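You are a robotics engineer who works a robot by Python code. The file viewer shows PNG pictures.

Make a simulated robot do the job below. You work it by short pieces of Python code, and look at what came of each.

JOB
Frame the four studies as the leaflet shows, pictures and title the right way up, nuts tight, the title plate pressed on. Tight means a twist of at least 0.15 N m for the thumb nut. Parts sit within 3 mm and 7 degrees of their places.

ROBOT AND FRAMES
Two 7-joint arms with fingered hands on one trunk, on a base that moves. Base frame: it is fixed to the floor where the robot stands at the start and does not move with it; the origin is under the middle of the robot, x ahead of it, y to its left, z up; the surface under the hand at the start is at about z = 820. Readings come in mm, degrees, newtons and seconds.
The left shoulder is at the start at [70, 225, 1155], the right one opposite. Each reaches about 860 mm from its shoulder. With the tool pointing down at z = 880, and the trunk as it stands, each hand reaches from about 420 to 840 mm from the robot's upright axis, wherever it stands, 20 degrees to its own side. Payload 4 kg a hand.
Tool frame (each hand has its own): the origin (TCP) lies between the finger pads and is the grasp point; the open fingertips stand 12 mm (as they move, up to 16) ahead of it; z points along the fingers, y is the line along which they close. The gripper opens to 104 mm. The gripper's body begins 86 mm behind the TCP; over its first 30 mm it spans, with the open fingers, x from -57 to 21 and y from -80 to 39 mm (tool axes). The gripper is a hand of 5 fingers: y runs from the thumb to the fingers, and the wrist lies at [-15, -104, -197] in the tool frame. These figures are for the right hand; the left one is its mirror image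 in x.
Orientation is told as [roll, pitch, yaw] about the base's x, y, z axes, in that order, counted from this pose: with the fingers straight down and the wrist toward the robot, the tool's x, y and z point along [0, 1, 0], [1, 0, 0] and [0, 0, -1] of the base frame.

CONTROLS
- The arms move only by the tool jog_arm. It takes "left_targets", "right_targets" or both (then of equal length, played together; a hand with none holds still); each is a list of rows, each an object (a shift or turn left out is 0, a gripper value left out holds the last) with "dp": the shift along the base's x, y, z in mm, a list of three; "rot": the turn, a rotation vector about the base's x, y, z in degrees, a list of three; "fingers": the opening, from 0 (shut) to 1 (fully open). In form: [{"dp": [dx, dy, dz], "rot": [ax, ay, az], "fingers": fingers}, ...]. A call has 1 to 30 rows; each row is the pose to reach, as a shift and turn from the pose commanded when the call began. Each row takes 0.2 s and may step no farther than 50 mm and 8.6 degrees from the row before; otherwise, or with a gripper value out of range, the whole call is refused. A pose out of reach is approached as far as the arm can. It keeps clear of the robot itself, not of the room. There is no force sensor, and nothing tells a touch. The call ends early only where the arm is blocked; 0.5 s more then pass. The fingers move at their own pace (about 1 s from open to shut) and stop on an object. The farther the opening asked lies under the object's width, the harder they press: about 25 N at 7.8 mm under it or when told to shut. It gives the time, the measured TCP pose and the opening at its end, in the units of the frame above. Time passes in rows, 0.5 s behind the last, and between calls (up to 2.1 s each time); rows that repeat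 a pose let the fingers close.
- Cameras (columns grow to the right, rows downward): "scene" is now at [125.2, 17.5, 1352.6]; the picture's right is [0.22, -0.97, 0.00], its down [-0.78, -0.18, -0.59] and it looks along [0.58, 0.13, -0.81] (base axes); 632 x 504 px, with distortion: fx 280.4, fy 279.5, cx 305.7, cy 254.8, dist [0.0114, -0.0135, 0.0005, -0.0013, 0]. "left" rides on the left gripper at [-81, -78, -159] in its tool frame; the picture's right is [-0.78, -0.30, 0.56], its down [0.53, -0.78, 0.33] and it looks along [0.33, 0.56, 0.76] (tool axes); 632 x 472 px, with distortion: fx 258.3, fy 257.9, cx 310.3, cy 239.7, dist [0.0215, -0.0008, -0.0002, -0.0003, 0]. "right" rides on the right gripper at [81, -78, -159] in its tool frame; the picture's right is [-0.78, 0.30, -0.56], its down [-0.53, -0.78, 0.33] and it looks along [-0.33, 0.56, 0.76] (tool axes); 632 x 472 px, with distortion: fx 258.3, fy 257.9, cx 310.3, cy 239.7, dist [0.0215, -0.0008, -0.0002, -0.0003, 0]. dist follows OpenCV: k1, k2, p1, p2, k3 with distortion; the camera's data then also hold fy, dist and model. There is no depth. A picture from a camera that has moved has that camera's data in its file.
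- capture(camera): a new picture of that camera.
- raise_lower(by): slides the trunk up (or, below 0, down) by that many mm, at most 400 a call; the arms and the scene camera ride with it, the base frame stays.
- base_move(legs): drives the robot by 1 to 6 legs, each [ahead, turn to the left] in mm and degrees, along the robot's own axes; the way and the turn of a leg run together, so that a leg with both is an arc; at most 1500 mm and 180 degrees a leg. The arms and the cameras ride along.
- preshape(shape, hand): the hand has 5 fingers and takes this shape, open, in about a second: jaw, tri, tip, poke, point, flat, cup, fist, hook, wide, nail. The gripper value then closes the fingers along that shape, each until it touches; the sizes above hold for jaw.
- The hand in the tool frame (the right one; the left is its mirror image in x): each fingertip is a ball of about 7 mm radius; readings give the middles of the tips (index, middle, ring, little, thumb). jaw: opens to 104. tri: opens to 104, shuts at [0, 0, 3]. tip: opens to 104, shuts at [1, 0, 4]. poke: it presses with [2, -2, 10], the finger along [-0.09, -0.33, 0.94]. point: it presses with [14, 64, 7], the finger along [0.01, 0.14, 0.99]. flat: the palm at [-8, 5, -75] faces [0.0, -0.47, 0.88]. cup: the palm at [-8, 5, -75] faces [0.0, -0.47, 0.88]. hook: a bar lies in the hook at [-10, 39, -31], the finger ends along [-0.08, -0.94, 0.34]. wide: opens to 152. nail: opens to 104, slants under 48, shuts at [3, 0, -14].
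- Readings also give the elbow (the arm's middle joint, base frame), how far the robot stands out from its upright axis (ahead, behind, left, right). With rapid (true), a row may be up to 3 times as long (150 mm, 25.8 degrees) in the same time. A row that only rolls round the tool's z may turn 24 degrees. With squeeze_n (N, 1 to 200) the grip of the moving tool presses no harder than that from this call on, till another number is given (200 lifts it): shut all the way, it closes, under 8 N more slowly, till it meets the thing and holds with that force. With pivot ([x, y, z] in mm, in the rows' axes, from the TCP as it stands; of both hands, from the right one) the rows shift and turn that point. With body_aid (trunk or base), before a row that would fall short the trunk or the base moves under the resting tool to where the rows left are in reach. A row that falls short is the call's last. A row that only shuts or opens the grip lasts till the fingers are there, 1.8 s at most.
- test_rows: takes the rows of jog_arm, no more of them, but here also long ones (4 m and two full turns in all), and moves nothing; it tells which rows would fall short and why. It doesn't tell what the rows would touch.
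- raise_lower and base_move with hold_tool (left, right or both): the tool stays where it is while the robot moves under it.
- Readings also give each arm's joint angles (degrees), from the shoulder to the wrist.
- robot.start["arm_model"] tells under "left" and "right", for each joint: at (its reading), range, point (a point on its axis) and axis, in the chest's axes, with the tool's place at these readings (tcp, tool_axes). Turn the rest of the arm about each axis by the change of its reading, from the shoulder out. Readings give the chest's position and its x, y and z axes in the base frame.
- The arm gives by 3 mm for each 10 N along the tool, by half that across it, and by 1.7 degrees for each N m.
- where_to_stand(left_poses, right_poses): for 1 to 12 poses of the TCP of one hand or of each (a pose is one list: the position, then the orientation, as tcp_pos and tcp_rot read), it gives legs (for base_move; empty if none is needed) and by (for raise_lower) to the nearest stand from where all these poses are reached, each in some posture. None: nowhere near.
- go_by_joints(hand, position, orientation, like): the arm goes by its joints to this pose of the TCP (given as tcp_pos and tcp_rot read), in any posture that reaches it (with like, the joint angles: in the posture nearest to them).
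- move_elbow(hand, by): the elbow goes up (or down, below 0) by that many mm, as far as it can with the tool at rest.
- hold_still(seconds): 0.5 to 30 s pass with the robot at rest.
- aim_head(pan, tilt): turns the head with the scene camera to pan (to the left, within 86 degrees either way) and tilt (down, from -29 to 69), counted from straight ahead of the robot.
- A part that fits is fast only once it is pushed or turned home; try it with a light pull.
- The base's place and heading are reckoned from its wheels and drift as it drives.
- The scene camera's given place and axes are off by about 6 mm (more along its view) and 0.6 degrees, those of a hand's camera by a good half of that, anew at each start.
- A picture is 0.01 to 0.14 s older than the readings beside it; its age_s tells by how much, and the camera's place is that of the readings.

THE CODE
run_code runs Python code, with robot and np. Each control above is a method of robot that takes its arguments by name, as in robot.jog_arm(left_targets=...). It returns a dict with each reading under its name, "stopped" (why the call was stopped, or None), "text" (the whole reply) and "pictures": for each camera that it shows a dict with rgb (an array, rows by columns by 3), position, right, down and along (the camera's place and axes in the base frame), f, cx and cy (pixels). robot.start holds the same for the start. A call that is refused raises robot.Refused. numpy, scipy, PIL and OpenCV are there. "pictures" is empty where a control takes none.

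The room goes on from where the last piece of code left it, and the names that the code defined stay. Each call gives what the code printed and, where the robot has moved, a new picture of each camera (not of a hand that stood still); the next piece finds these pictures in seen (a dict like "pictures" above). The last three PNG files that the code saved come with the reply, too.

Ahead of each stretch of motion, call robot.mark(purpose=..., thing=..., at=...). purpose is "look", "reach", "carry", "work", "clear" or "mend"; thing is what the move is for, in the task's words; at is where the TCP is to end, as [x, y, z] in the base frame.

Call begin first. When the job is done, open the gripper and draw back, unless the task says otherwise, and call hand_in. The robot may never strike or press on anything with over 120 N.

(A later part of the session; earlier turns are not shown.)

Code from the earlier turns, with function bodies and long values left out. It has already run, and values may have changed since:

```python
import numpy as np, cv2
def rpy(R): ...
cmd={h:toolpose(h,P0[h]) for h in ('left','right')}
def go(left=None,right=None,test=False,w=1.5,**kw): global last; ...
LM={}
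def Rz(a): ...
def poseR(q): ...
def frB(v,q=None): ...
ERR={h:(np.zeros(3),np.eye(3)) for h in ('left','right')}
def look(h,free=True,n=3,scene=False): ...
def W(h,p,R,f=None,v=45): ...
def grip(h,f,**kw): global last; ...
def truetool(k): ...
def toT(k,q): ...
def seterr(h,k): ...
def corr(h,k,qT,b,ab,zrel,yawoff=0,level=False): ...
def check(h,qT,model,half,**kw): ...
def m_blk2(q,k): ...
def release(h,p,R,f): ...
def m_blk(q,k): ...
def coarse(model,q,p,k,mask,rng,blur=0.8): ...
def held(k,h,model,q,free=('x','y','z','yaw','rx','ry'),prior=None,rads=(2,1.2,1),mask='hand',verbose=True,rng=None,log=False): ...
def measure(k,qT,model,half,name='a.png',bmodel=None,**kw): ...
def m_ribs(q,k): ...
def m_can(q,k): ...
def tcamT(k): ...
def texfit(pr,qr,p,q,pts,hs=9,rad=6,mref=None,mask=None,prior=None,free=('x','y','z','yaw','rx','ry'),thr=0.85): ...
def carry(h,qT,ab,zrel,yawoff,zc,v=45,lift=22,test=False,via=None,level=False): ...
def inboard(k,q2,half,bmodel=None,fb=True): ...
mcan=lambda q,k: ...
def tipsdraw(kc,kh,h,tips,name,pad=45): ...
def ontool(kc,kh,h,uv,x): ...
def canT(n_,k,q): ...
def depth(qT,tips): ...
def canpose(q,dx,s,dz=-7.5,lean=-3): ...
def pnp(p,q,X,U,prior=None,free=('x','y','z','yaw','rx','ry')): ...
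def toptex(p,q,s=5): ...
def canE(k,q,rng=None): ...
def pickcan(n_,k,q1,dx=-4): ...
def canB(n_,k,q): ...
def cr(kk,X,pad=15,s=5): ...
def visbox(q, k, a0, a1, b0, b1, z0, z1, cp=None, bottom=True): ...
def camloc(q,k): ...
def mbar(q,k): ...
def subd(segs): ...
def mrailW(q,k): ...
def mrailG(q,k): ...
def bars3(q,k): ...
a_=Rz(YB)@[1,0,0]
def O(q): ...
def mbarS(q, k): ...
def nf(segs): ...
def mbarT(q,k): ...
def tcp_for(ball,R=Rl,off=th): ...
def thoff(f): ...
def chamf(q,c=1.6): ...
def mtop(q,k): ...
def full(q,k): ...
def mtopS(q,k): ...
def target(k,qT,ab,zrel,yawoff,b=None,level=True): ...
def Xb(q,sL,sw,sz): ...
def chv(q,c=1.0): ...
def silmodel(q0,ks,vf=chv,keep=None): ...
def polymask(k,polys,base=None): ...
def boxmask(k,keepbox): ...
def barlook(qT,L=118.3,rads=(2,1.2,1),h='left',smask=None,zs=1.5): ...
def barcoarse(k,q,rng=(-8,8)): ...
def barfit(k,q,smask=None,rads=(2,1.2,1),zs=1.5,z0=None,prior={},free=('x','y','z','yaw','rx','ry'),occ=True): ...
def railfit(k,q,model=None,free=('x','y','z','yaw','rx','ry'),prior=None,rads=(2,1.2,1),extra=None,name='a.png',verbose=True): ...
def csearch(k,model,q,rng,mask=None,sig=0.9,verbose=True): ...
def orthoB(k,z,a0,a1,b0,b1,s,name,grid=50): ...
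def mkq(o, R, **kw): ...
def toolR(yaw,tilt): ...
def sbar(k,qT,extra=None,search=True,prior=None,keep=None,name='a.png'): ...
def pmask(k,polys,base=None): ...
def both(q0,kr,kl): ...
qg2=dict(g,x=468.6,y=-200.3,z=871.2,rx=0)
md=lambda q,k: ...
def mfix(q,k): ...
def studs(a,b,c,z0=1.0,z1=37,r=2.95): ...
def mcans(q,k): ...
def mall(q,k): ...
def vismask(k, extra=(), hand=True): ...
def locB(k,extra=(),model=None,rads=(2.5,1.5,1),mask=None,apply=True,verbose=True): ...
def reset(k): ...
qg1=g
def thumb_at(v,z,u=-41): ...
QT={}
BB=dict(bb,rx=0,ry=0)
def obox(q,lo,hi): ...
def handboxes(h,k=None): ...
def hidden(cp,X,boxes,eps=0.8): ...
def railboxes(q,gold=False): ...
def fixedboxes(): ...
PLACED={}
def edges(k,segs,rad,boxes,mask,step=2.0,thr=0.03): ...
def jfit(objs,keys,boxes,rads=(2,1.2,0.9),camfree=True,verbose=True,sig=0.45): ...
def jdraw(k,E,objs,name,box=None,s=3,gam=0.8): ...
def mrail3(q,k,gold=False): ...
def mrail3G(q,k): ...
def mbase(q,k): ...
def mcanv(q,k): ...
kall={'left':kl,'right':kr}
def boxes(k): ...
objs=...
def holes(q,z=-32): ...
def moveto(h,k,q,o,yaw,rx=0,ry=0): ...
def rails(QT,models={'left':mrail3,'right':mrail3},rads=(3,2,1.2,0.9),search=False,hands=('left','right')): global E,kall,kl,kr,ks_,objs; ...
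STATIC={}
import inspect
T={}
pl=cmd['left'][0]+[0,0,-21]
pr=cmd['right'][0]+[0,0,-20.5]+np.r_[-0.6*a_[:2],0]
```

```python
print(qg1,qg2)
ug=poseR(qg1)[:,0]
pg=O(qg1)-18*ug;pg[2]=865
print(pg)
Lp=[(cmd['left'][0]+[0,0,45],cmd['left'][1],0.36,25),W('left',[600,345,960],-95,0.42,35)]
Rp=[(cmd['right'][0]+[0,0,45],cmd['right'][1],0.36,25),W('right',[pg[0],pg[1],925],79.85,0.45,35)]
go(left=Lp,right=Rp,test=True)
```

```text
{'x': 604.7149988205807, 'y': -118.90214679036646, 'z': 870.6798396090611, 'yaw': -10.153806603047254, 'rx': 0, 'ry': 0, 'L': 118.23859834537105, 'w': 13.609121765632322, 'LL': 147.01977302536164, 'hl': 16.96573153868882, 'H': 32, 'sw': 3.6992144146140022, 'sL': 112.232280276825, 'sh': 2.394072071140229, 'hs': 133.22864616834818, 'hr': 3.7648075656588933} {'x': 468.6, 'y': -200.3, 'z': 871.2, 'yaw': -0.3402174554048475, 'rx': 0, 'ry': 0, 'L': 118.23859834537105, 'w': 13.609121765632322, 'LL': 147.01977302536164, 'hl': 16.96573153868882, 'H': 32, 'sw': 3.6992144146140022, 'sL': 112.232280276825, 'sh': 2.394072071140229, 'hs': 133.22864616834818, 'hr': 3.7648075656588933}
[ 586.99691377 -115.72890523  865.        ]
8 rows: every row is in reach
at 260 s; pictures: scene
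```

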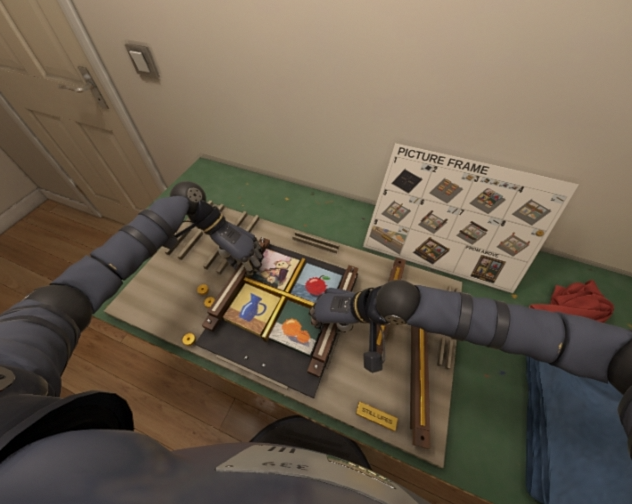

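```python
robot.mark(purpose='clear',thing='white-striped rails',at=[float(v) for v in cmd['left'][0]+[0,0,2]])
go(left=[(cmd['left'][0]+[0,0,1.5],cmd['left'][1],0.38,0.5)],right=[(cmd['right'][0]+[0,0,1],cmd['right'][1],0.38,0.33)])
kr=look('right',free=False,scene=True);kl=look('left',free=False)
qL=dict(objs['left']['q'],rx=0,ry=0,yaw=BB['yaw']);qL.update(zip('xyz',frB([0,133,32],BB)))
qR=dict(qL);qR.update(zip('xyz',frB([0,-133,32],BB)))
ks_=kr[:-1]+'s'
objs=dict(board=dict(model=mbase,q=dict(BB),w=1.0),can=dict(model=mcanv,q=dict(BB),w=0.35))
objs['L']=dict(model=mrail3,q=dict(qL),free=('x','y','z','yaw','rx','ry'),boxes=railboxes)
objs['R']=dict(model=mrail3,q=dict(qR),free=('x','y','z','yaw','rx','ry'),boxes=railboxes)
E=jfit(objs,[kl,kr,ks_],boxes,rads=(3,2,1.2,0.9))
for n in 'LR': print(n,holes(objs[n]['q']).tolist())
jdraw(kl,E,objs,'a.png',box=(0,0,632,472),s=2);jdraw(kr,E,objs,'b.png',box=(0,0,632,472),s=2)
```

```text
left cmd [610.6 259.3 887.9] [  -0.5   -1.1 -102. ] read [610.5, 260.3, 887.2] [-0.3, -1.1, -102.1] grip 38.2 q [31.3, 41.4, -33.2, 78.6, 87.3, -87.8, -86.8] t 261.8
right cmd [505.7  15.5 886.5] [-4.6 -0.6 84.4] read [505.9, 15.2, 887.4] [-4.7, -0.8, 84.7] grip 41.3 q [55.9, 33.1, -93.5, 111.4, 51.7, -42.7, -2.5] t 261.8
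140_r tool [506.04  15.04 886.79] [-4.62 -0.89 84.52] cmd-meas [-0.38  0.51 -0.25] [-0.24  0.05 -0.1 ] tips [[6.0, 28.1, 3.0], [-11.2, 27.2, 4.3], [-26.8, 26.8, -0.3], [-42.7, 29.9, -11.9], [0.1, -28.0, 3.8]] w 41.3
141_l tool [611.05 261.01 887.98] [  -0.57   -1.07 -102.12] cmd-meas [-0.45 -1.67 -0.06] [-0.01 -0.06  0.12] tips [[-5.8, 26.6, 3.8], [10.8, 26.8, 4.4], [27.4, 27.3, 0.1], [41.8, 28.4, -13.6], [-0.1, -28.3, 3.2]] w 38.2
141_l [ 0.75 -0.22  0.9  -0.03 -0.08  0.02]
140_r [-0.04 -0.88  0.72 -0.06 -0.14  0.03]
140_s [ 0.25 -0.17  0.43 -0.02 -0.03  0.04]
board {} {'141_l': (167, 0.19), '140_r': (129, 0.31), '140_s': (40, 0.42)}
can {} {'141_l': (170, 0.39), '140_r': (43, 0.41), '140_s': (154, 0.47)}
L {'x': (593.05, 0.11), 'y': (264.9, 0.09), 'z': (880.68, 0.17), 'yaw': (-9.97, 0.04), 'rx': (0.62, 0.14), 'ry': (-0.06, 0.07)} {'141_l': (780, 0.21), '140_r': (250, 0.23), '140_s': (146, 0.2)}
R {'x': (546.59, 0.09), 'y': (3.54, 0.11), 'z': (880.72, 0.2), 'yaw': (-9.83, 0.04), 'rx': (-0.85, 0.14), 'ry': (-0.01, 0.05)} {'141_l': (273, 0.12), '140_r': (590, 0.19), '140_s': (119, 0.2)}
L [[-132.4, 132.6, 1.3], [133.8, 132.5, 1.5]]
R [[-133.1, -134.0, 1.4], [133.1, -133.5, 1.4]]
a.png box (0, 0, 632, 472) scale 2
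b.png box (0, 0, 632, 472) scale 2
at 262 s; pictures: scene, right, left, a.png, b.png
```

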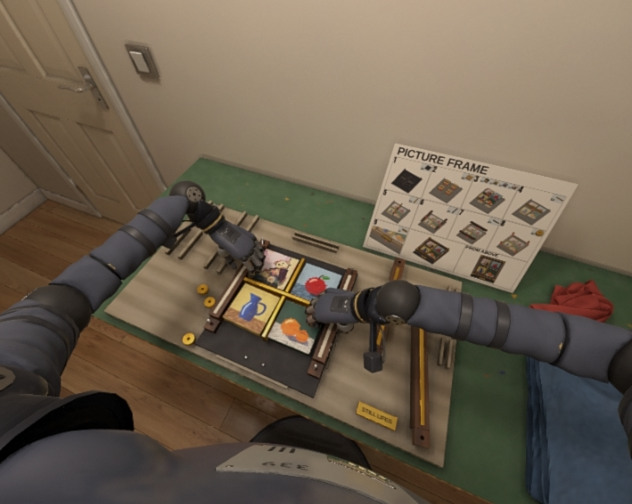

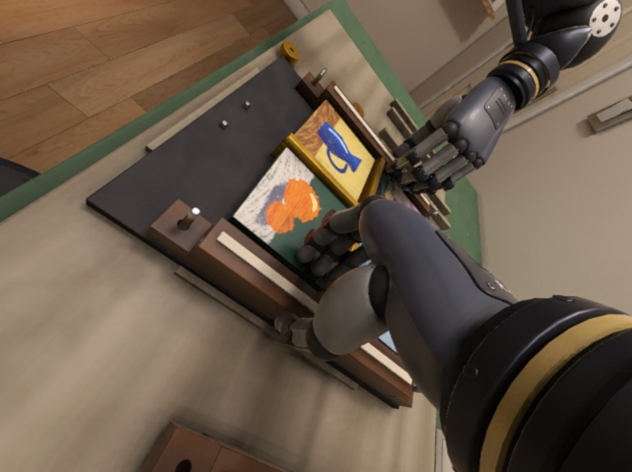

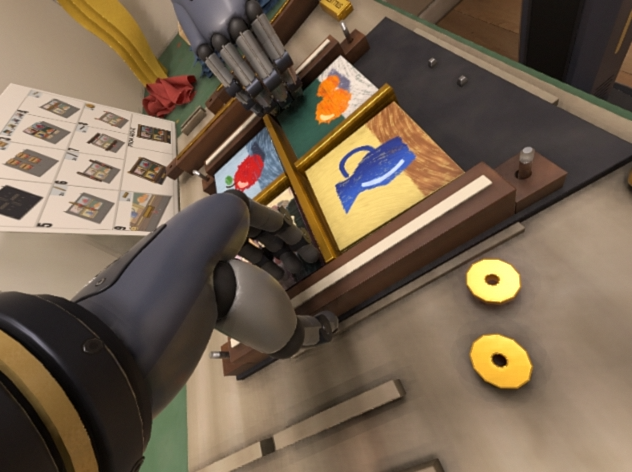

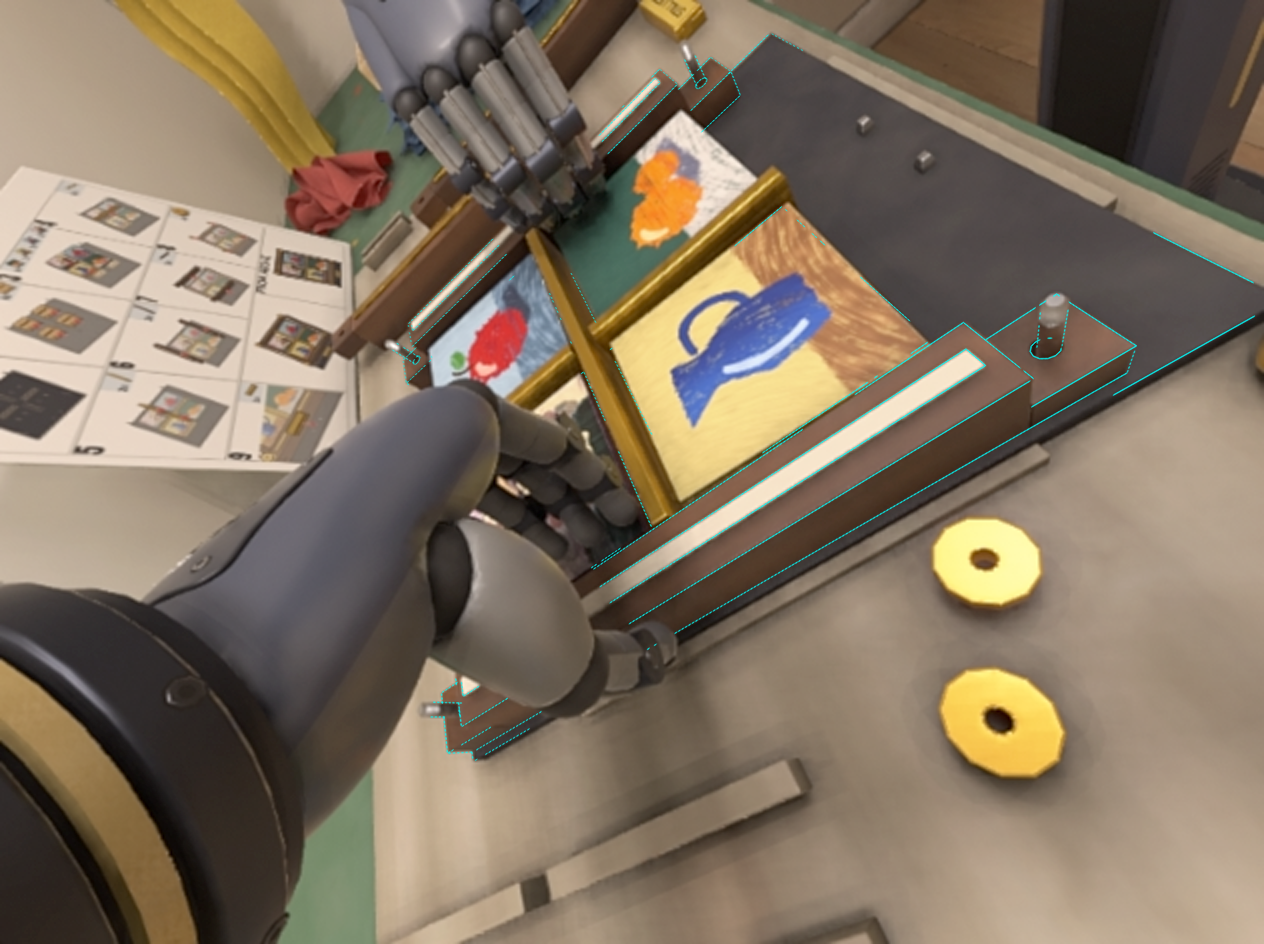

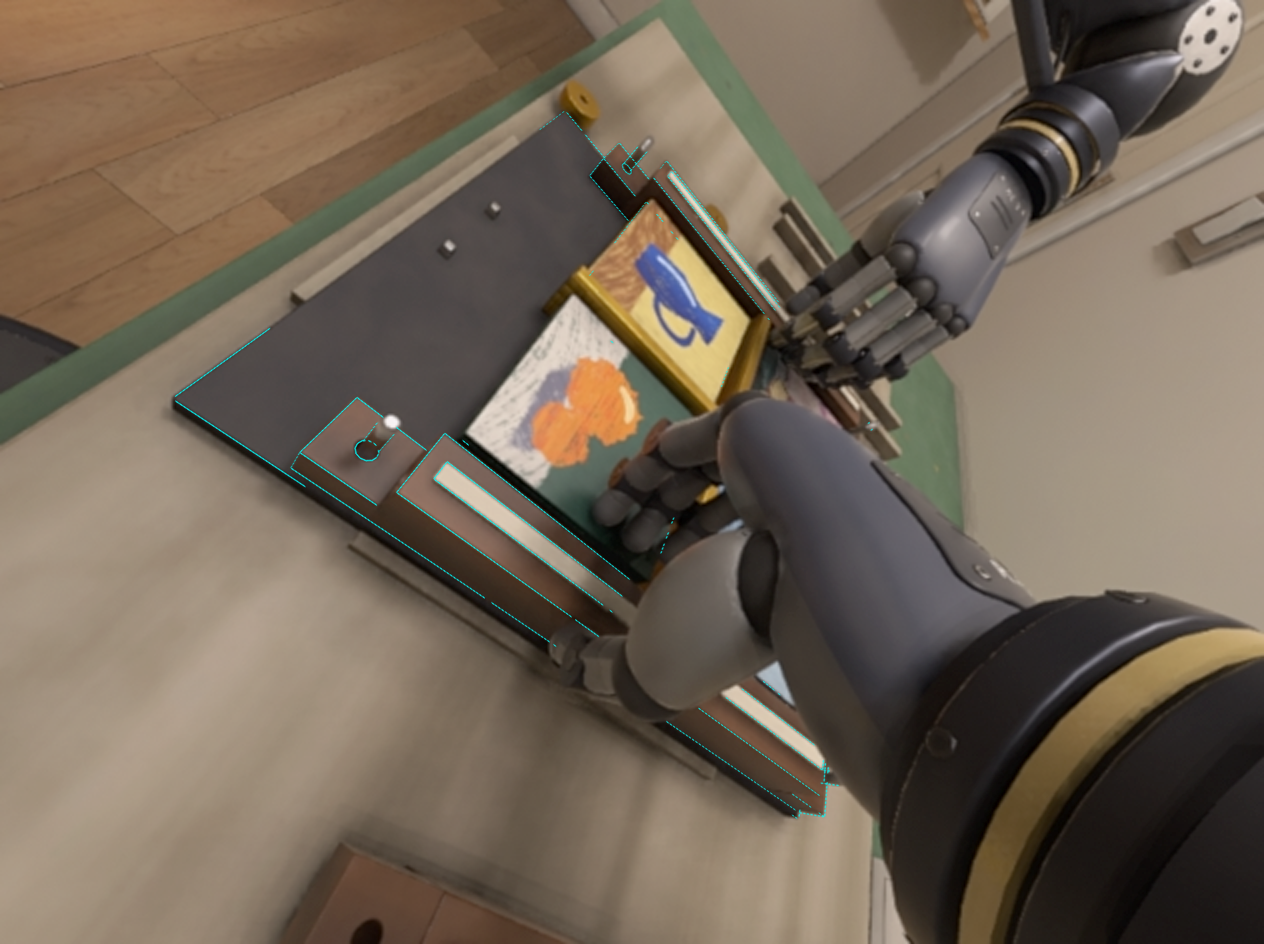

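```python
qWL=dict(objs['L']['q'],rx=0,ry=0,z=880.5);qWR=dict(objs['R']['q'],rx=0,ry=0,z=880.5)
PLACED['WL']=railboxes(qWL);PLACED['WR']=railboxes(qWR)
STATIC['WL']=dict(model=mrail3,q=qWL);STATIC['WR']=dict(model=mrail3,q=qWR)
robot.mark(purpose='reach',thing='gold-striped rail',at=[float(v) for v in pg])
Lp=[(cmd['left'][0]+[0,0,40],cmd['left'][1],0.38,25),W('left',[600,345,960],-95,0.38,35)]
Rp=[(cmd['right'][0]+[0,0,40],cmd['right'][1],0.38,25),W('right',[pg[0],pg[1],915],79.85,0.46,35)]
go(left=Lp,right=Rp)
kr=look('right',scene=True);kl=look('left')
```

```text
left cmd [600.8 343.2 961. ] [ -0.1   0.1 -94.9] read [601.1, 346.0, 960.8] [0.1, -0.1, -94.8] grip 38.2 q [29.5, 53.4, -24.7, 84.1, 94.6, -91.6, -82.6] t 263.8
right cmd [ 587.2 -115.2  914.6] [-0.2 -0.3 80.1] read [585.8, -114.5, 914.1] [0.1, -0.6, 80.1] grip 48.0 q [63.5, 48.9, -90.7, 103.1, 89.0, -40.9, -34.9] t 263.8
142_r tool [ 584.53 -116.29  914.67] [-0.04 -0.6  80.12] cmd-meas [ 2.62  1.05 -0.05] [-0.28 -0.07 -0.02] tips [[6.2, 31.0, 2.4], [-10.9, 30.8, 4.8], [-26.3, 31.0, 0.4], [-42.8, 33.0, -12.3], [-1.2, -31.7, 3.1]] w 48.0
143_l tool [601.94 344.69 960.9 ] [  0.07  -0.08 -94.77] cmd-meas [-1.16 -1.49  0.09] [ 0.14  0.13 -0.09] tips [[-5.8, 26.6, 3.8], [10.8, 26.8, 4.4], [27.4, 27.3, 0.1], [41.8, 28.4, -13.6], [-0.1, -28.3, 3.2]] w 38.2
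at 264 s; pictures: scene, right, left
```

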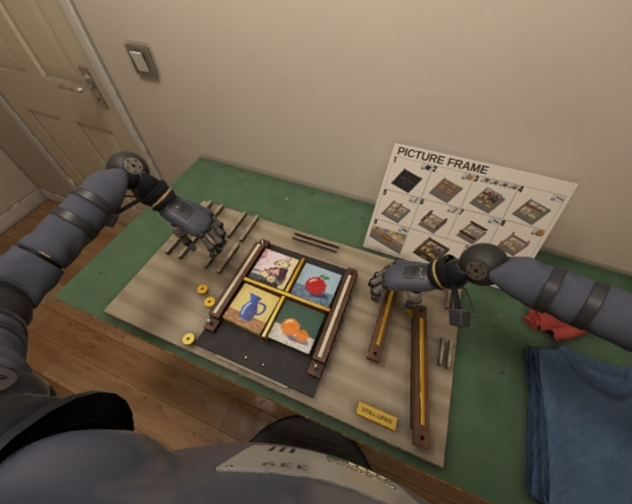

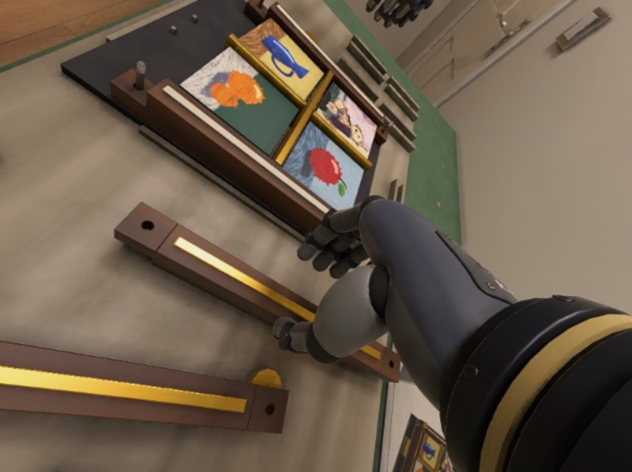

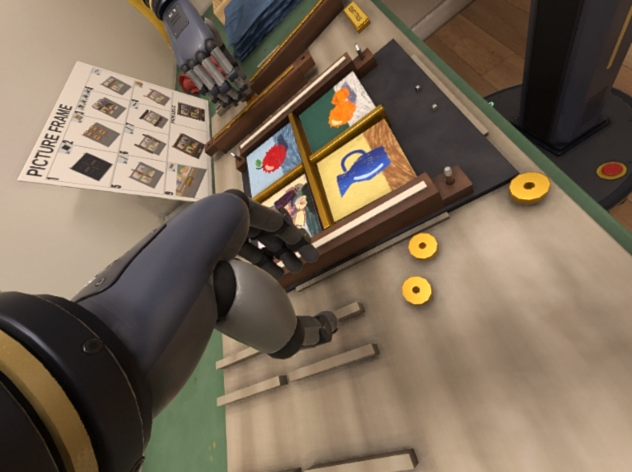

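```python
ks_=kr[:-1]+'s';kall={'left':kl,'right':kr}
gb=lambda q:railboxes(q,True)
objs=dict(board=dict(model=mbase,q=dict(BB),w=1.0),can=dict(model=mcanv,q=dict(BB),w=0.35))
objs['WL']=dict(model=mrail3,q=dict(qWL),free=('z',));objs['WR']=dict(model=mrail3,q=dict(qWR),free=('z',))
q1=csearch(kr,mrailG,qg1,dict(u=(4,1),v=(4,1),yaw=(2,0.5)));q2=csearch(kr,mrailG,qg2,dict(u=(4,1),v=(4,1),yaw=(2,0.5)))
objs['G1']=dict(model=mrail3G,q=q1,free=('x','y','z','yaw'),boxes=gb)
objs['G2']=dict(model=mrail3G,q=q2,free=('x','y','z','yaw'),boxes=gb)
E=jfit(objs,[kl,kr,ks_],boxes,rads=(3,2,1.2,0.9))
jdraw(kl,E,objs,'a.png',box=(100,0,632,400),s=2);jdraw(kr,E,objs,'b.png',box=(0,0,632,472),s=2)
print(truetool(kr)[0],cmd['right'][0])
```

```text
coarse {'u': np.float64(-1.0), 'v': np.float64(0.0), 'yaw': np.float64(0.0)}
coarse {'u': np.float64(-1.0), 'v': np.float64(4.0), 'yaw': np.float64(0.5)}
143_l [ 0.12 -0.66  0.21  0.07  0.05 -0.04]
142_r [ 1.82 -1.15  0.44 -0.04  0.04  0.06]
142_s [ 0.07  0.04  0.69 -0.04 -0.05 -0.03]
board {} {'143_l': (99, 0.24), '142_r': (95, 0.52), '142_s': (53, 0.46)}
can {} {'143_l': (208, 0.36), '142_r': (71, 0.56), '142_s': (242, 0.56)}
WL {'z': (880.95, 0.2)} {'143_l': (486, 0.2), '142_r': (373, 0.31), '142_s': (246, 0.17)}
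WR {'z': (880.39, 0.17)} {'143_l': (365, 0.23), '142_r': (575, 0.2), '142_s': (304, 0.21)}
G1 {'x': (605.26, 0.12), 'y': (-120.23, 0.09), 'z': (871.48, 0.22), 'yaw': (-10.17, 0.03)} {'143_l': (274, 0.2), '142_r': (590, 0.36), '142_s': (133, 0.15)}
G2 {'x': (469.13, 0.2), 'y': (-196.42, 0.14), 'z': (870.93, 0.28), 'yaw': (-0.62, 0.04)} {'143_l': (202, 0.13), '142_r': (456, 0.46), '142_s': (344, 0.17)}
a.png box (100, 0, 632, 400) scale 2
b.png box (0, 0, 632, 472) scale 2
[ 586.17546337 -117.44252412  915.01464676] [ 587.15279336 -115.24067513  914.61972632]
at 264 s; pictures: a.png, b.png
```

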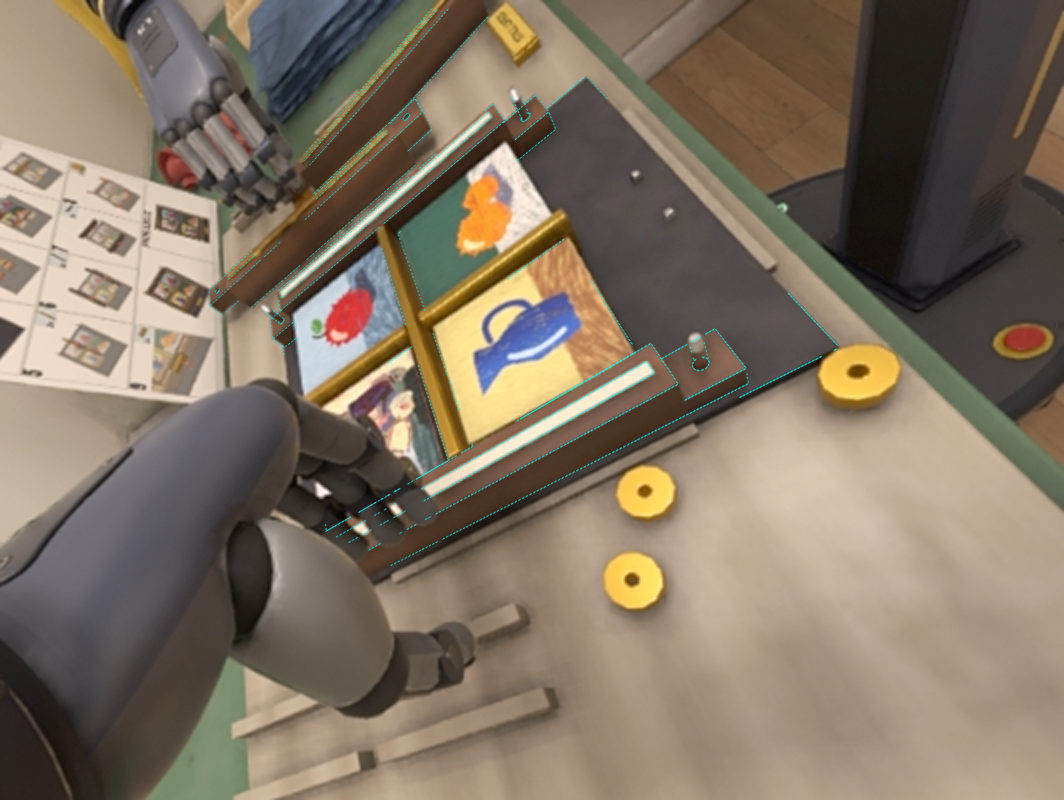

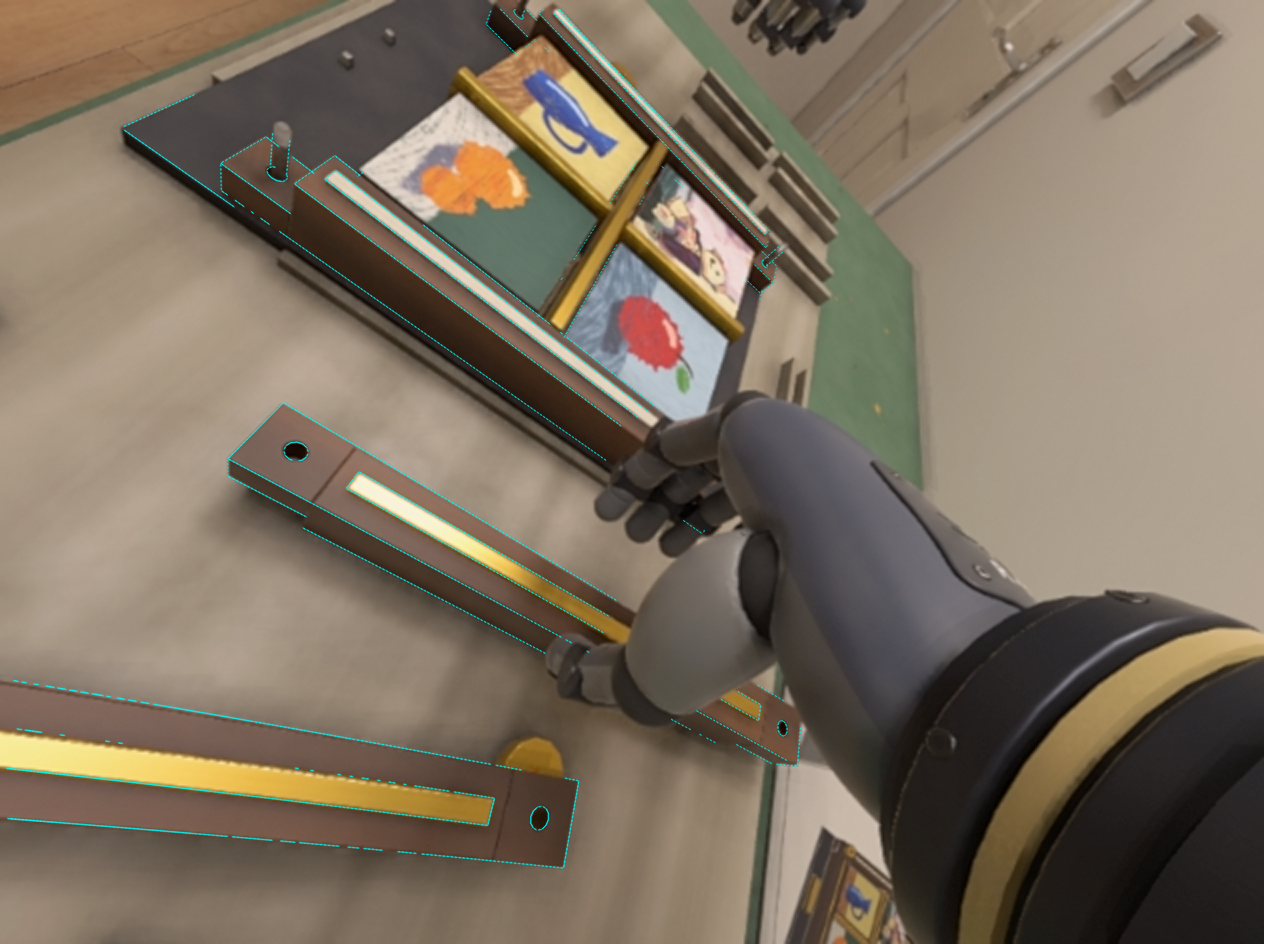

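```python
qg1=dict(objs['G1']['q'],z=871.1);qg2=dict(objs['G2']['q'],z=871.1)
seterr('right',kr) if 'h' in inspect.signature(seterr).parameters else seterr(kr)
print(ERR['right'][0])
ug=poseR(qg1)[:,0];pg=O(qg1)-18*ug;pg[2]=864.5
go(right=[W('right',pg+[0,0,12],qg1['yaw']+90,0.46,20),W('right',pg,qg1['yaw']+90,0.46,8)])
grip('right',0)
kr=look('right',free=False)
```

```text
[ 0.97732999  2.20184899 -0.39492044]
right cmd [ 588.5 -114.8  864.1] [-0.1  0.2 79.8] read [588.7, -115.3, 864.3] [-0.1, 0.0, 79.6] grip 48.0 q [58.7, 45.4, -91.4, 96.4, 87.8, -37.4, -38.6] t 265.1
right grip 20.7 [[5.8, 18.8, 4.5], [-10.4, 17.9, 4.6], [-26.9, 16.1, 0.6], [-42.7, 13.8, -11.6], [1.7, -18.6, 3.0]] [588.7, -115.3, 864.3] None t 266.8
144_r tool [ 588.03 -115.47  862.8 ] [-0.1  0.1 79.6] cmd-meas [0.49 0.62 1.3 ] [-0.13 -0.03  0.15] tips [[5.8, 18.8, 4.5], [-10.4, 17.9, 4.6], [-26.9, 16.1, 0.6], [-42.7, 13.8, -11.6], [1.7, -18.6, 3.0]] w 20.7
at 267 s; pictures: scene, right
```

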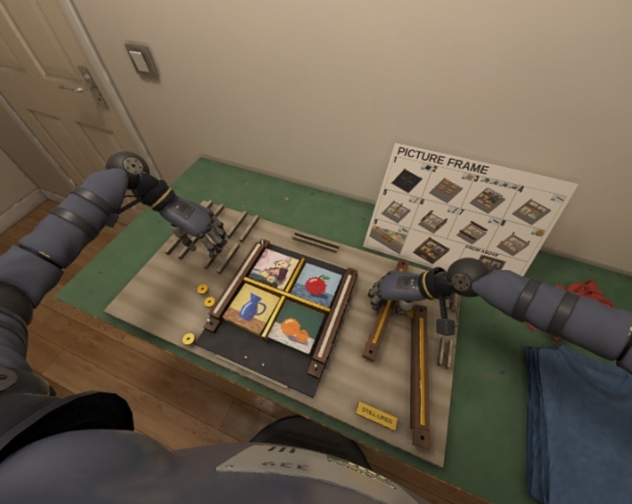

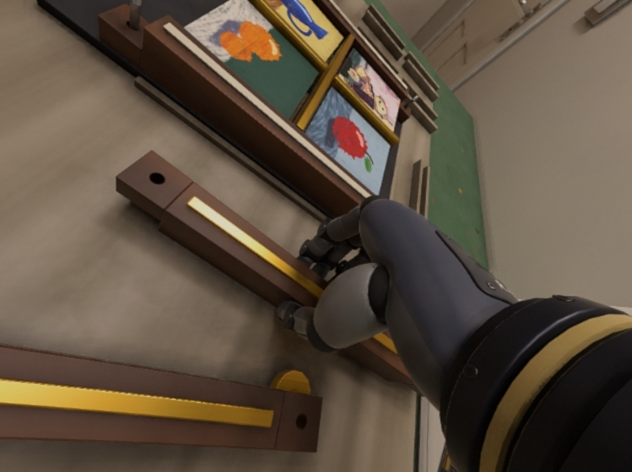

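```python
for n in ('h4','w4','h6','w6'):
    if n in LM: LM[n]['gone']=True
q=railfit(kr,csearch(kr,mrailG,qg1,dict(u=(3,1),v=(3,1),yaw=(3,0.5))),model=mrailG)
QT['right']=toT(kr,q);print({a:round(float(QT['right'][a]),2) for a in ('x','y','z','yaw','rx','ry')})
YG=BB['yaw']-90
pt,Rt=moveto('right',kr,q,frB([134,0,32+42],BB),YG);print(pt,rpy(Rt))
p0=cmd['right'][0]
Rp=[(p0+[0,0,20],cmd['right'][1],0,10),(p0+[0,0,62],Rz(-4)@cmd['right'][1],0,18),(np.r_[pt[:2],930],Rt,0,22),(pt,Rt,0,10)]
go(right=Rp,test=True)
```

```text
coarse {'u': np.float64(-3.0), 'v': np.float64(3.0), 'yaw': np.float64(-3.0)}
{'x': (602.94, 0.15), 'y': (-119.89, 0.35), 'z': (871.64, 0.62), 'yaw': (-14.39, 0.11), 'rx': (-1.21, 0.34), 'ry': (0.78, 0.23)} {'144_r': (417, 0.08)}
a.png box [100, 134, 455, 413] scale 3
{'x': -1.67, 'y': -15.48, 'z': 8.8, 'yaw': -93.99, 'rx': -1.12, 'ry': 0.89}
[705.4974685  127.32102514 913.57065464] [-1.01490173 -0.93336593 -5.80372223]
20 rows: every row is in reach
at 267 s; pictures: scene, a.png
```

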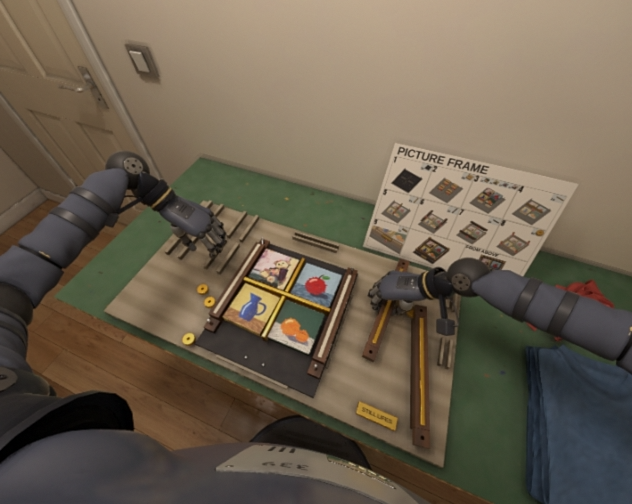

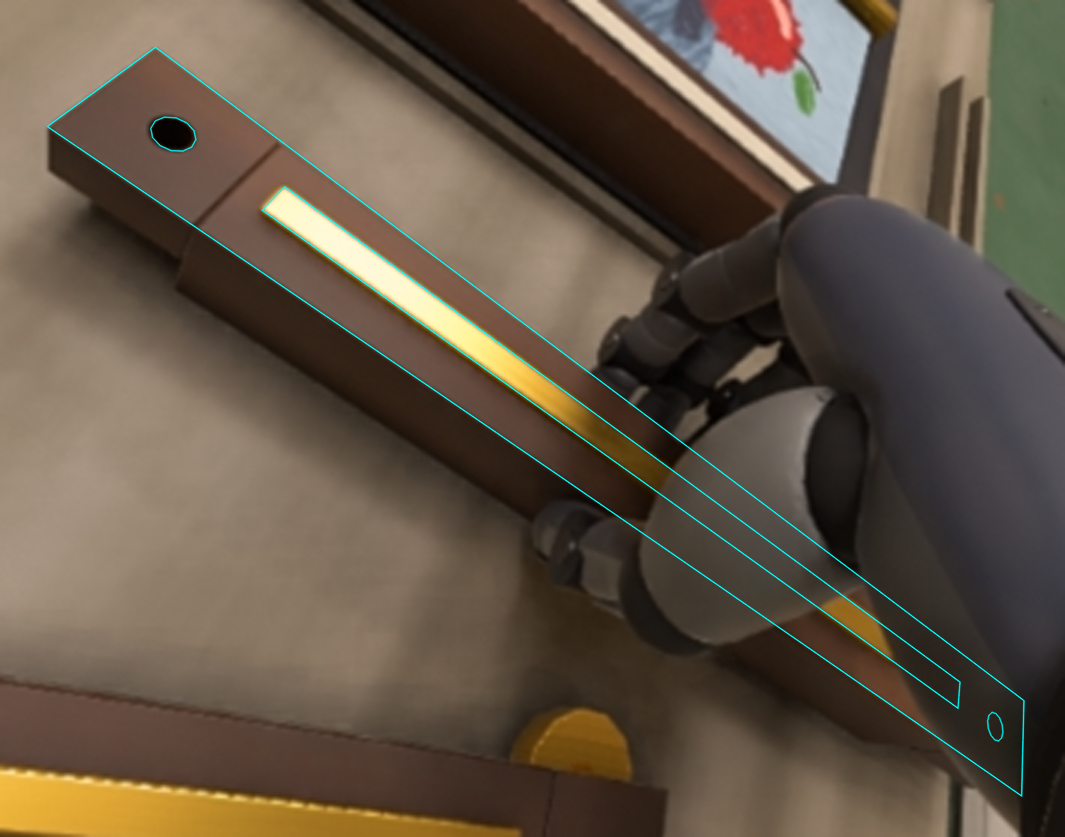

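```python
pt,Rt=moveto('right',kr,q,frB([134,0,32+47],BB),YG)
robot.mark(purpose='carry',thing='gold-striped rail to the far studs',at=[float(v) for v in pt])
Rp=[(p0+[0,0,20],cmd['right'][1],0,10),(p0+[0,0,62],Rz(-4)@cmd['right'][1],0,18),(np.r_[pt[:2],930],Rt,0,20),(pt,Rt,0,8)]
go(right=Rp)
rails(QT,models={'right':mrail3G},hands=('right',),search=True)
```

```text
right cmd [705.5 127.3 918.6] [-1.  -0.9 -5.8] read [707.6, 128.0, 918.5] [-0.9, -0.8, -5.6] grip 19.3 q [62.1, -7.9, -86.5, 63.7, 24.1, -78.6, 83.2] t 271.5
145_r tool [705.66 126.11 918.36] [-0.8  -0.8  -5.68] cmd-meas [-0.17  1.21  0.21] [-0.23 -0.11 -0.13] tips [[5.8, 18.8, 4.5], [-10.4, 17.9, 4.6], [-26.9, 16.1, 0.6], [-42.7, 13.8, -11.6], [-0.8, -18.6, 2.6]] w 19.3
146_l tool [603.14 344.94 960.23] [ -0.06  -0.01 -94.82] cmd-meas [-2.36 -1.74  0.76] [ 0.07  0.02 -0.04] tips [[-5.8, 26.6, 3.8], [10.8, 26.8, 4.4], [27.4, 27.3, 0.1], [41.8, 28.4, -13.6], [-0.1, -28.3, 3.2]] w 38.2
coarse {'v': np.float64(-1.0), 'yaw': np.float64(-0.5), 'ry': np.float64(0.0)}
146_l [-0.47  0.01 -0.25 -0.08  0.03 -0.  ]
145_r [-0.64  0.59  1.7   0.03 -0.03  0.15]
145_s [ 0.36  0.16  0.53 -0.06 -0.03  0.04]
board {} {'146_l': (99, 0.23), '145_r': (27, 0.35), '145_s': (54, 0.57)}
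can {} {'146_l': (202, 0.36), '145_r': (156, 0.44), '145_s': (236, 0.54)}
WL {} {'146_l': (480, 0.18), '145_r': (529, 0.21), '145_s': (234, 0.17)}
WR {} {'146_l': (318, 0.18), '145_r': (187, 0.26), '145_s': (318, 0.22)}
right {'x': (703.55, 0.21), 'y': (112.13, 0.15), 'z': (925.57, 0.32), 'yaw': (-99.22, 0.08), 'rx': (-0.23, 0.17), 'ry': (0.82, 0.16)} {'146_l': (9, 0.32), '145_r': (598, 0.13), '145_s': (41, 0.53)}
right [[134.1, 134.1, 63.2], [137.5, -132.0, 59.4]] {'x': -0.27, 'y': -15.01, 'z': 5.32, 'yaw': -93.7, 'rx': -1.1, 'ry': 1.53}
a.png box (0, 0, 632, 472) scale 2
b.png box (0, 0, 632, 472) scale 2
at 272 s; pictures: scene, right, a.png, b.png
```

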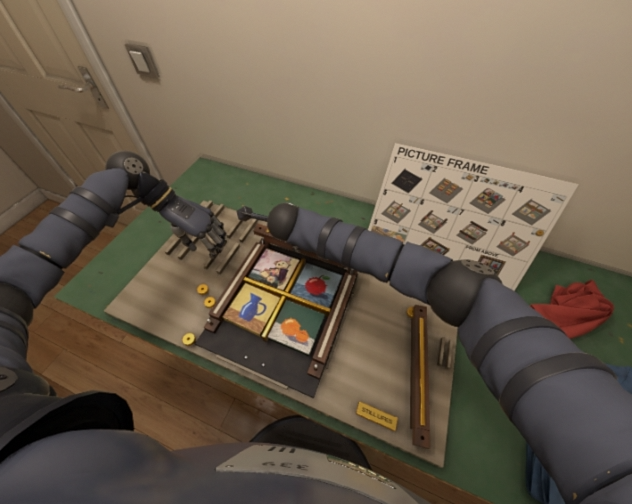

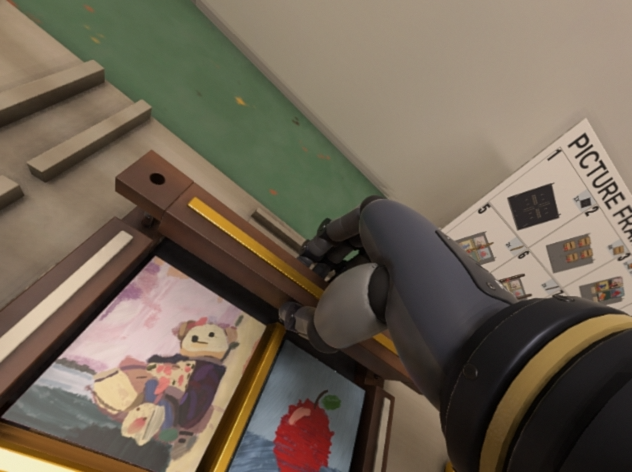

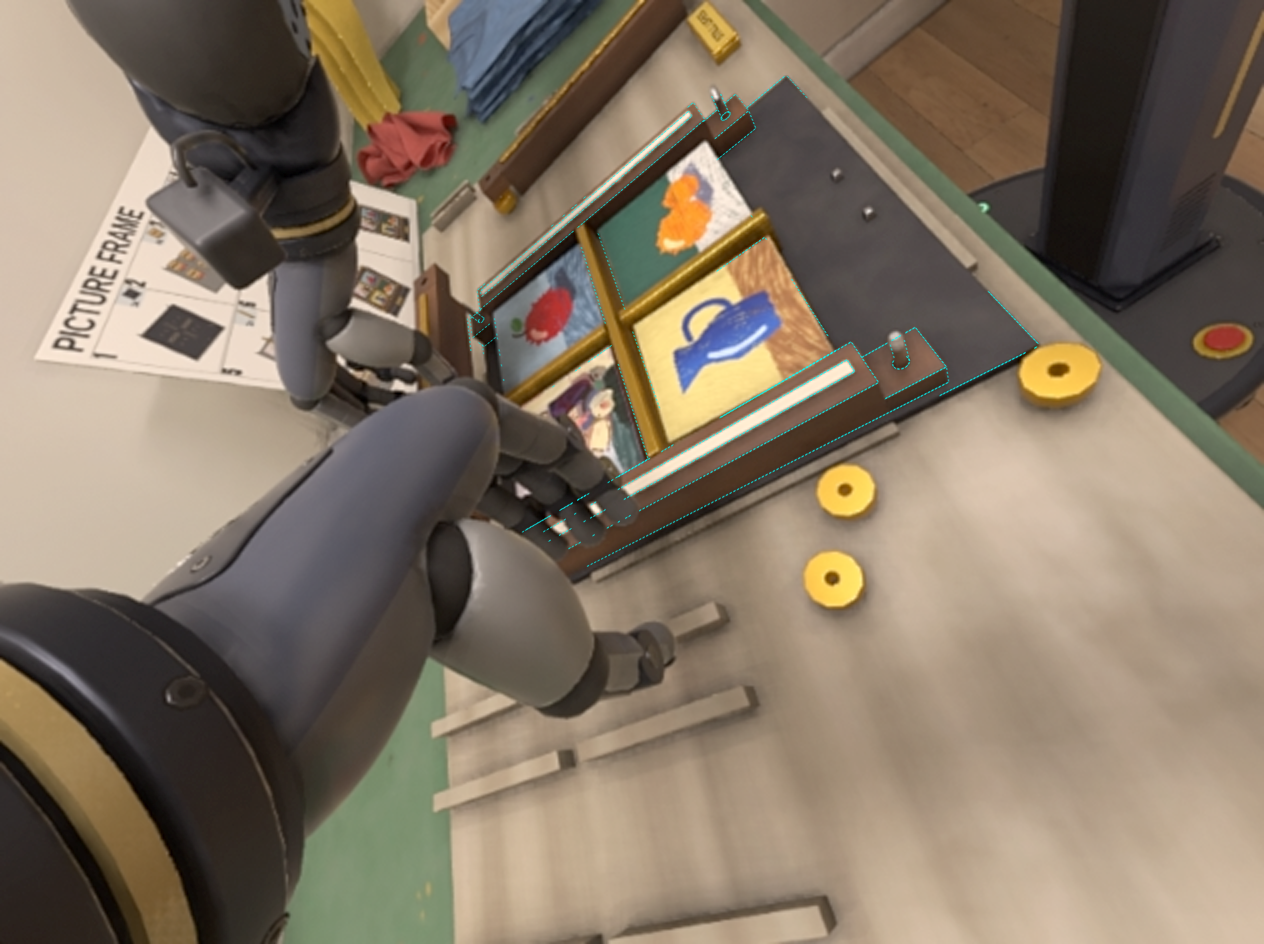

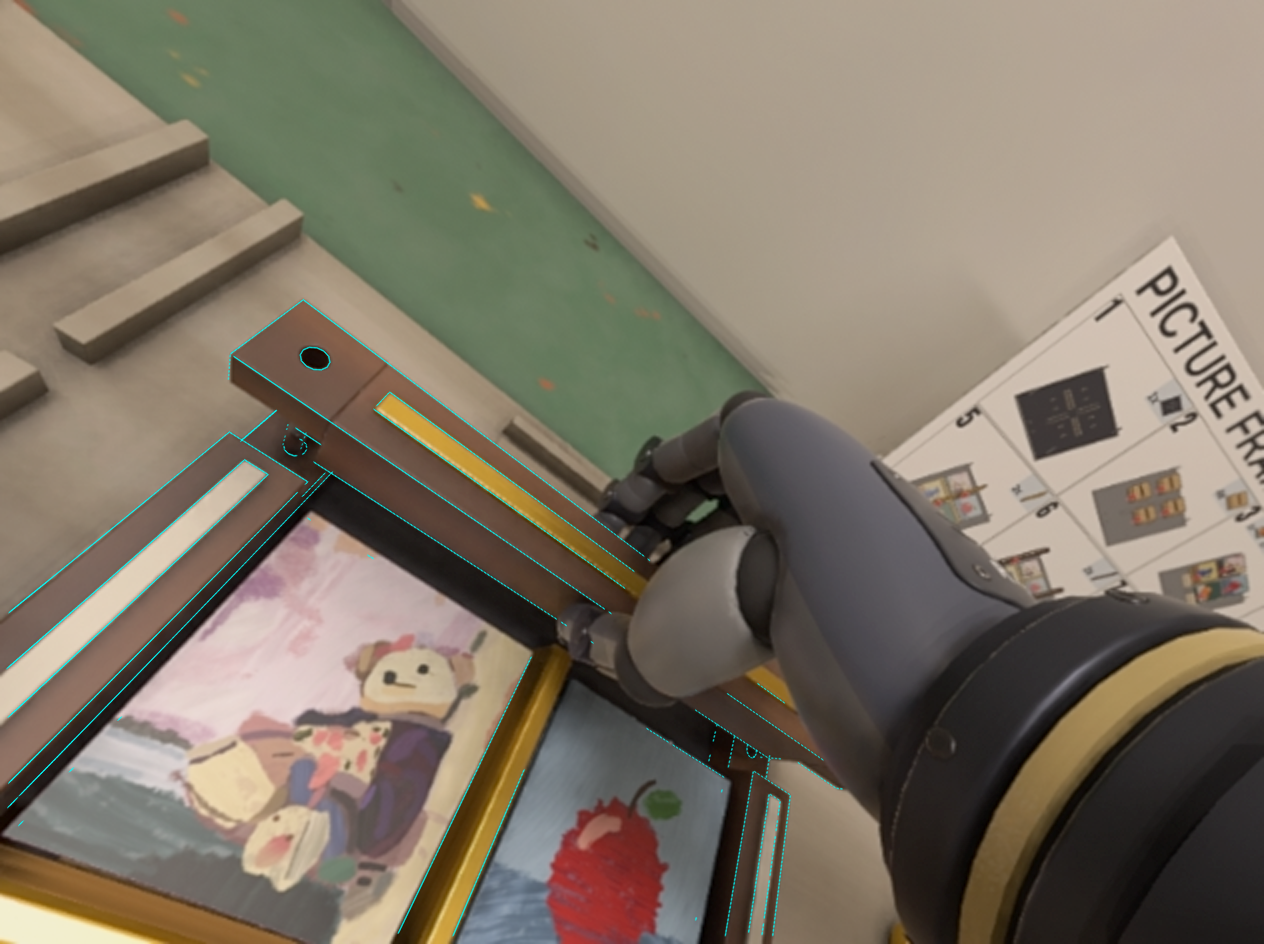

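```python
pt,Rt=moveto('right',kr,objs['right']['q'],frB([133.6,0,32+35.5],BB),YG);print(pt-cmd['right'][0],rpy(Rt))
go(right=[(pt,Rt,0,4)])
_boxes=boxes
def boxes(k):
    return fixedboxes()+([] if k[-1]=='l' and NOHB[0] else sum([handboxes(h,kall[h]) for h in kall if k[-1]!=h[0]],[]))
NOHB=[True]
rails(QT,models={'right':mrail3G},hands=('right',),search=True)
jdraw(kl,E,objs,'a.png',box=(170,100,330,260),s=6)
```

```text
[ -2.16278383  -0.52488997 -10.98141403] [-1.84796179 -1.11010303 -6.52304095]
right cmd [703.3 126.8 907.6] [-1.8 -1.1 -6.5] read [703.7, 127.9, 908.3] [-1.8, -1.1, -6.5] grip 19.4 q [61.1, -9.2, -87.2, 61.6, 22.9, -78.7, 84.0] t 273.0
147_r tool [702.5  126.95 908.01] [-1.82 -1.05 -6.65] cmd-meas [ 0.83 -0.15 -0.42] [-0.04 -0.06  0.13] tips [[5.8, 18.8, 4.5], [-10.4, 17.9, 4.6], [-26.9, 16.1, 0.6], [-42.8, 13.4, -12.3], [-0.8, -18.6, 2.6]] w 19.4
148_l tool [603.28 344.81 960.31] [ -0.05   0.01 -94.81] cmd-meas [-2.5  -1.61  0.68] [ 0.04  0.03 -0.05] tips [[-5.8, 26.6, 3.8], [10.8, 26.8, 4.4], [27.4, 27.3, 0.1], [41.8, 28.4, -13.6], [-0.1, -28.3, 3.2]] w 38.2
coarse {'v': np.float64(0.0), 'yaw': np.float64(0.5), 'ry': np.float64(0.0)}
148_l [-0.45  0.28 -0.33 -0.09  0.05 -0.03]
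147_r [ 0.42 -0.24  1.12  0.06 -0.08  0.12]
147_s [ 0.51 -0.08  0.26 -0.02 -0.    0.06]
board {} {'148_l': (89, 0.21), '147_r': (12, 0.23), '147_s': (48, 0.59)}
can {} {'148_l': (216, 0.39), '147_r': (133, 0.34), '147_s': (241, 0.53)}
WL {} {'148_l': (481, 0.18), '147_r': (490, 0.2), '147_s': (213, 0.17)}
WR {} {'148_l': (314, 0.18), '147_r': (169, 0.23), '147_s': (306, 0.21)}
right {'x': (701.03, 0.16), 'y': (112.25, 0.12), 'z': (915.55, 0.22), 'yaw': (-99.89, 0.07), 'rx': (0.43, 0.16), 'ry': (-0.04, 0.12)} {'148_l': (101, 0.25), '147_r': (598, 0.14), '147_s': (33, 0.39)}
right [[133.3, 133.6, 51.2], [133.6, -132.6, 51.3]] {'x': -0.5, 'y': -15.15, 'z': 5.97, 'yaw': -93.36, 'rx': -0.79, 'ry': 1.64}
a.png box (0, 0, 632, 472) scale 2
b.png box (0, 0, 632, 472) scale 2
a.png box (170, 100, 330, 260) scale 6
at 273 s; pictures: scene, right, b.png, a.png
```

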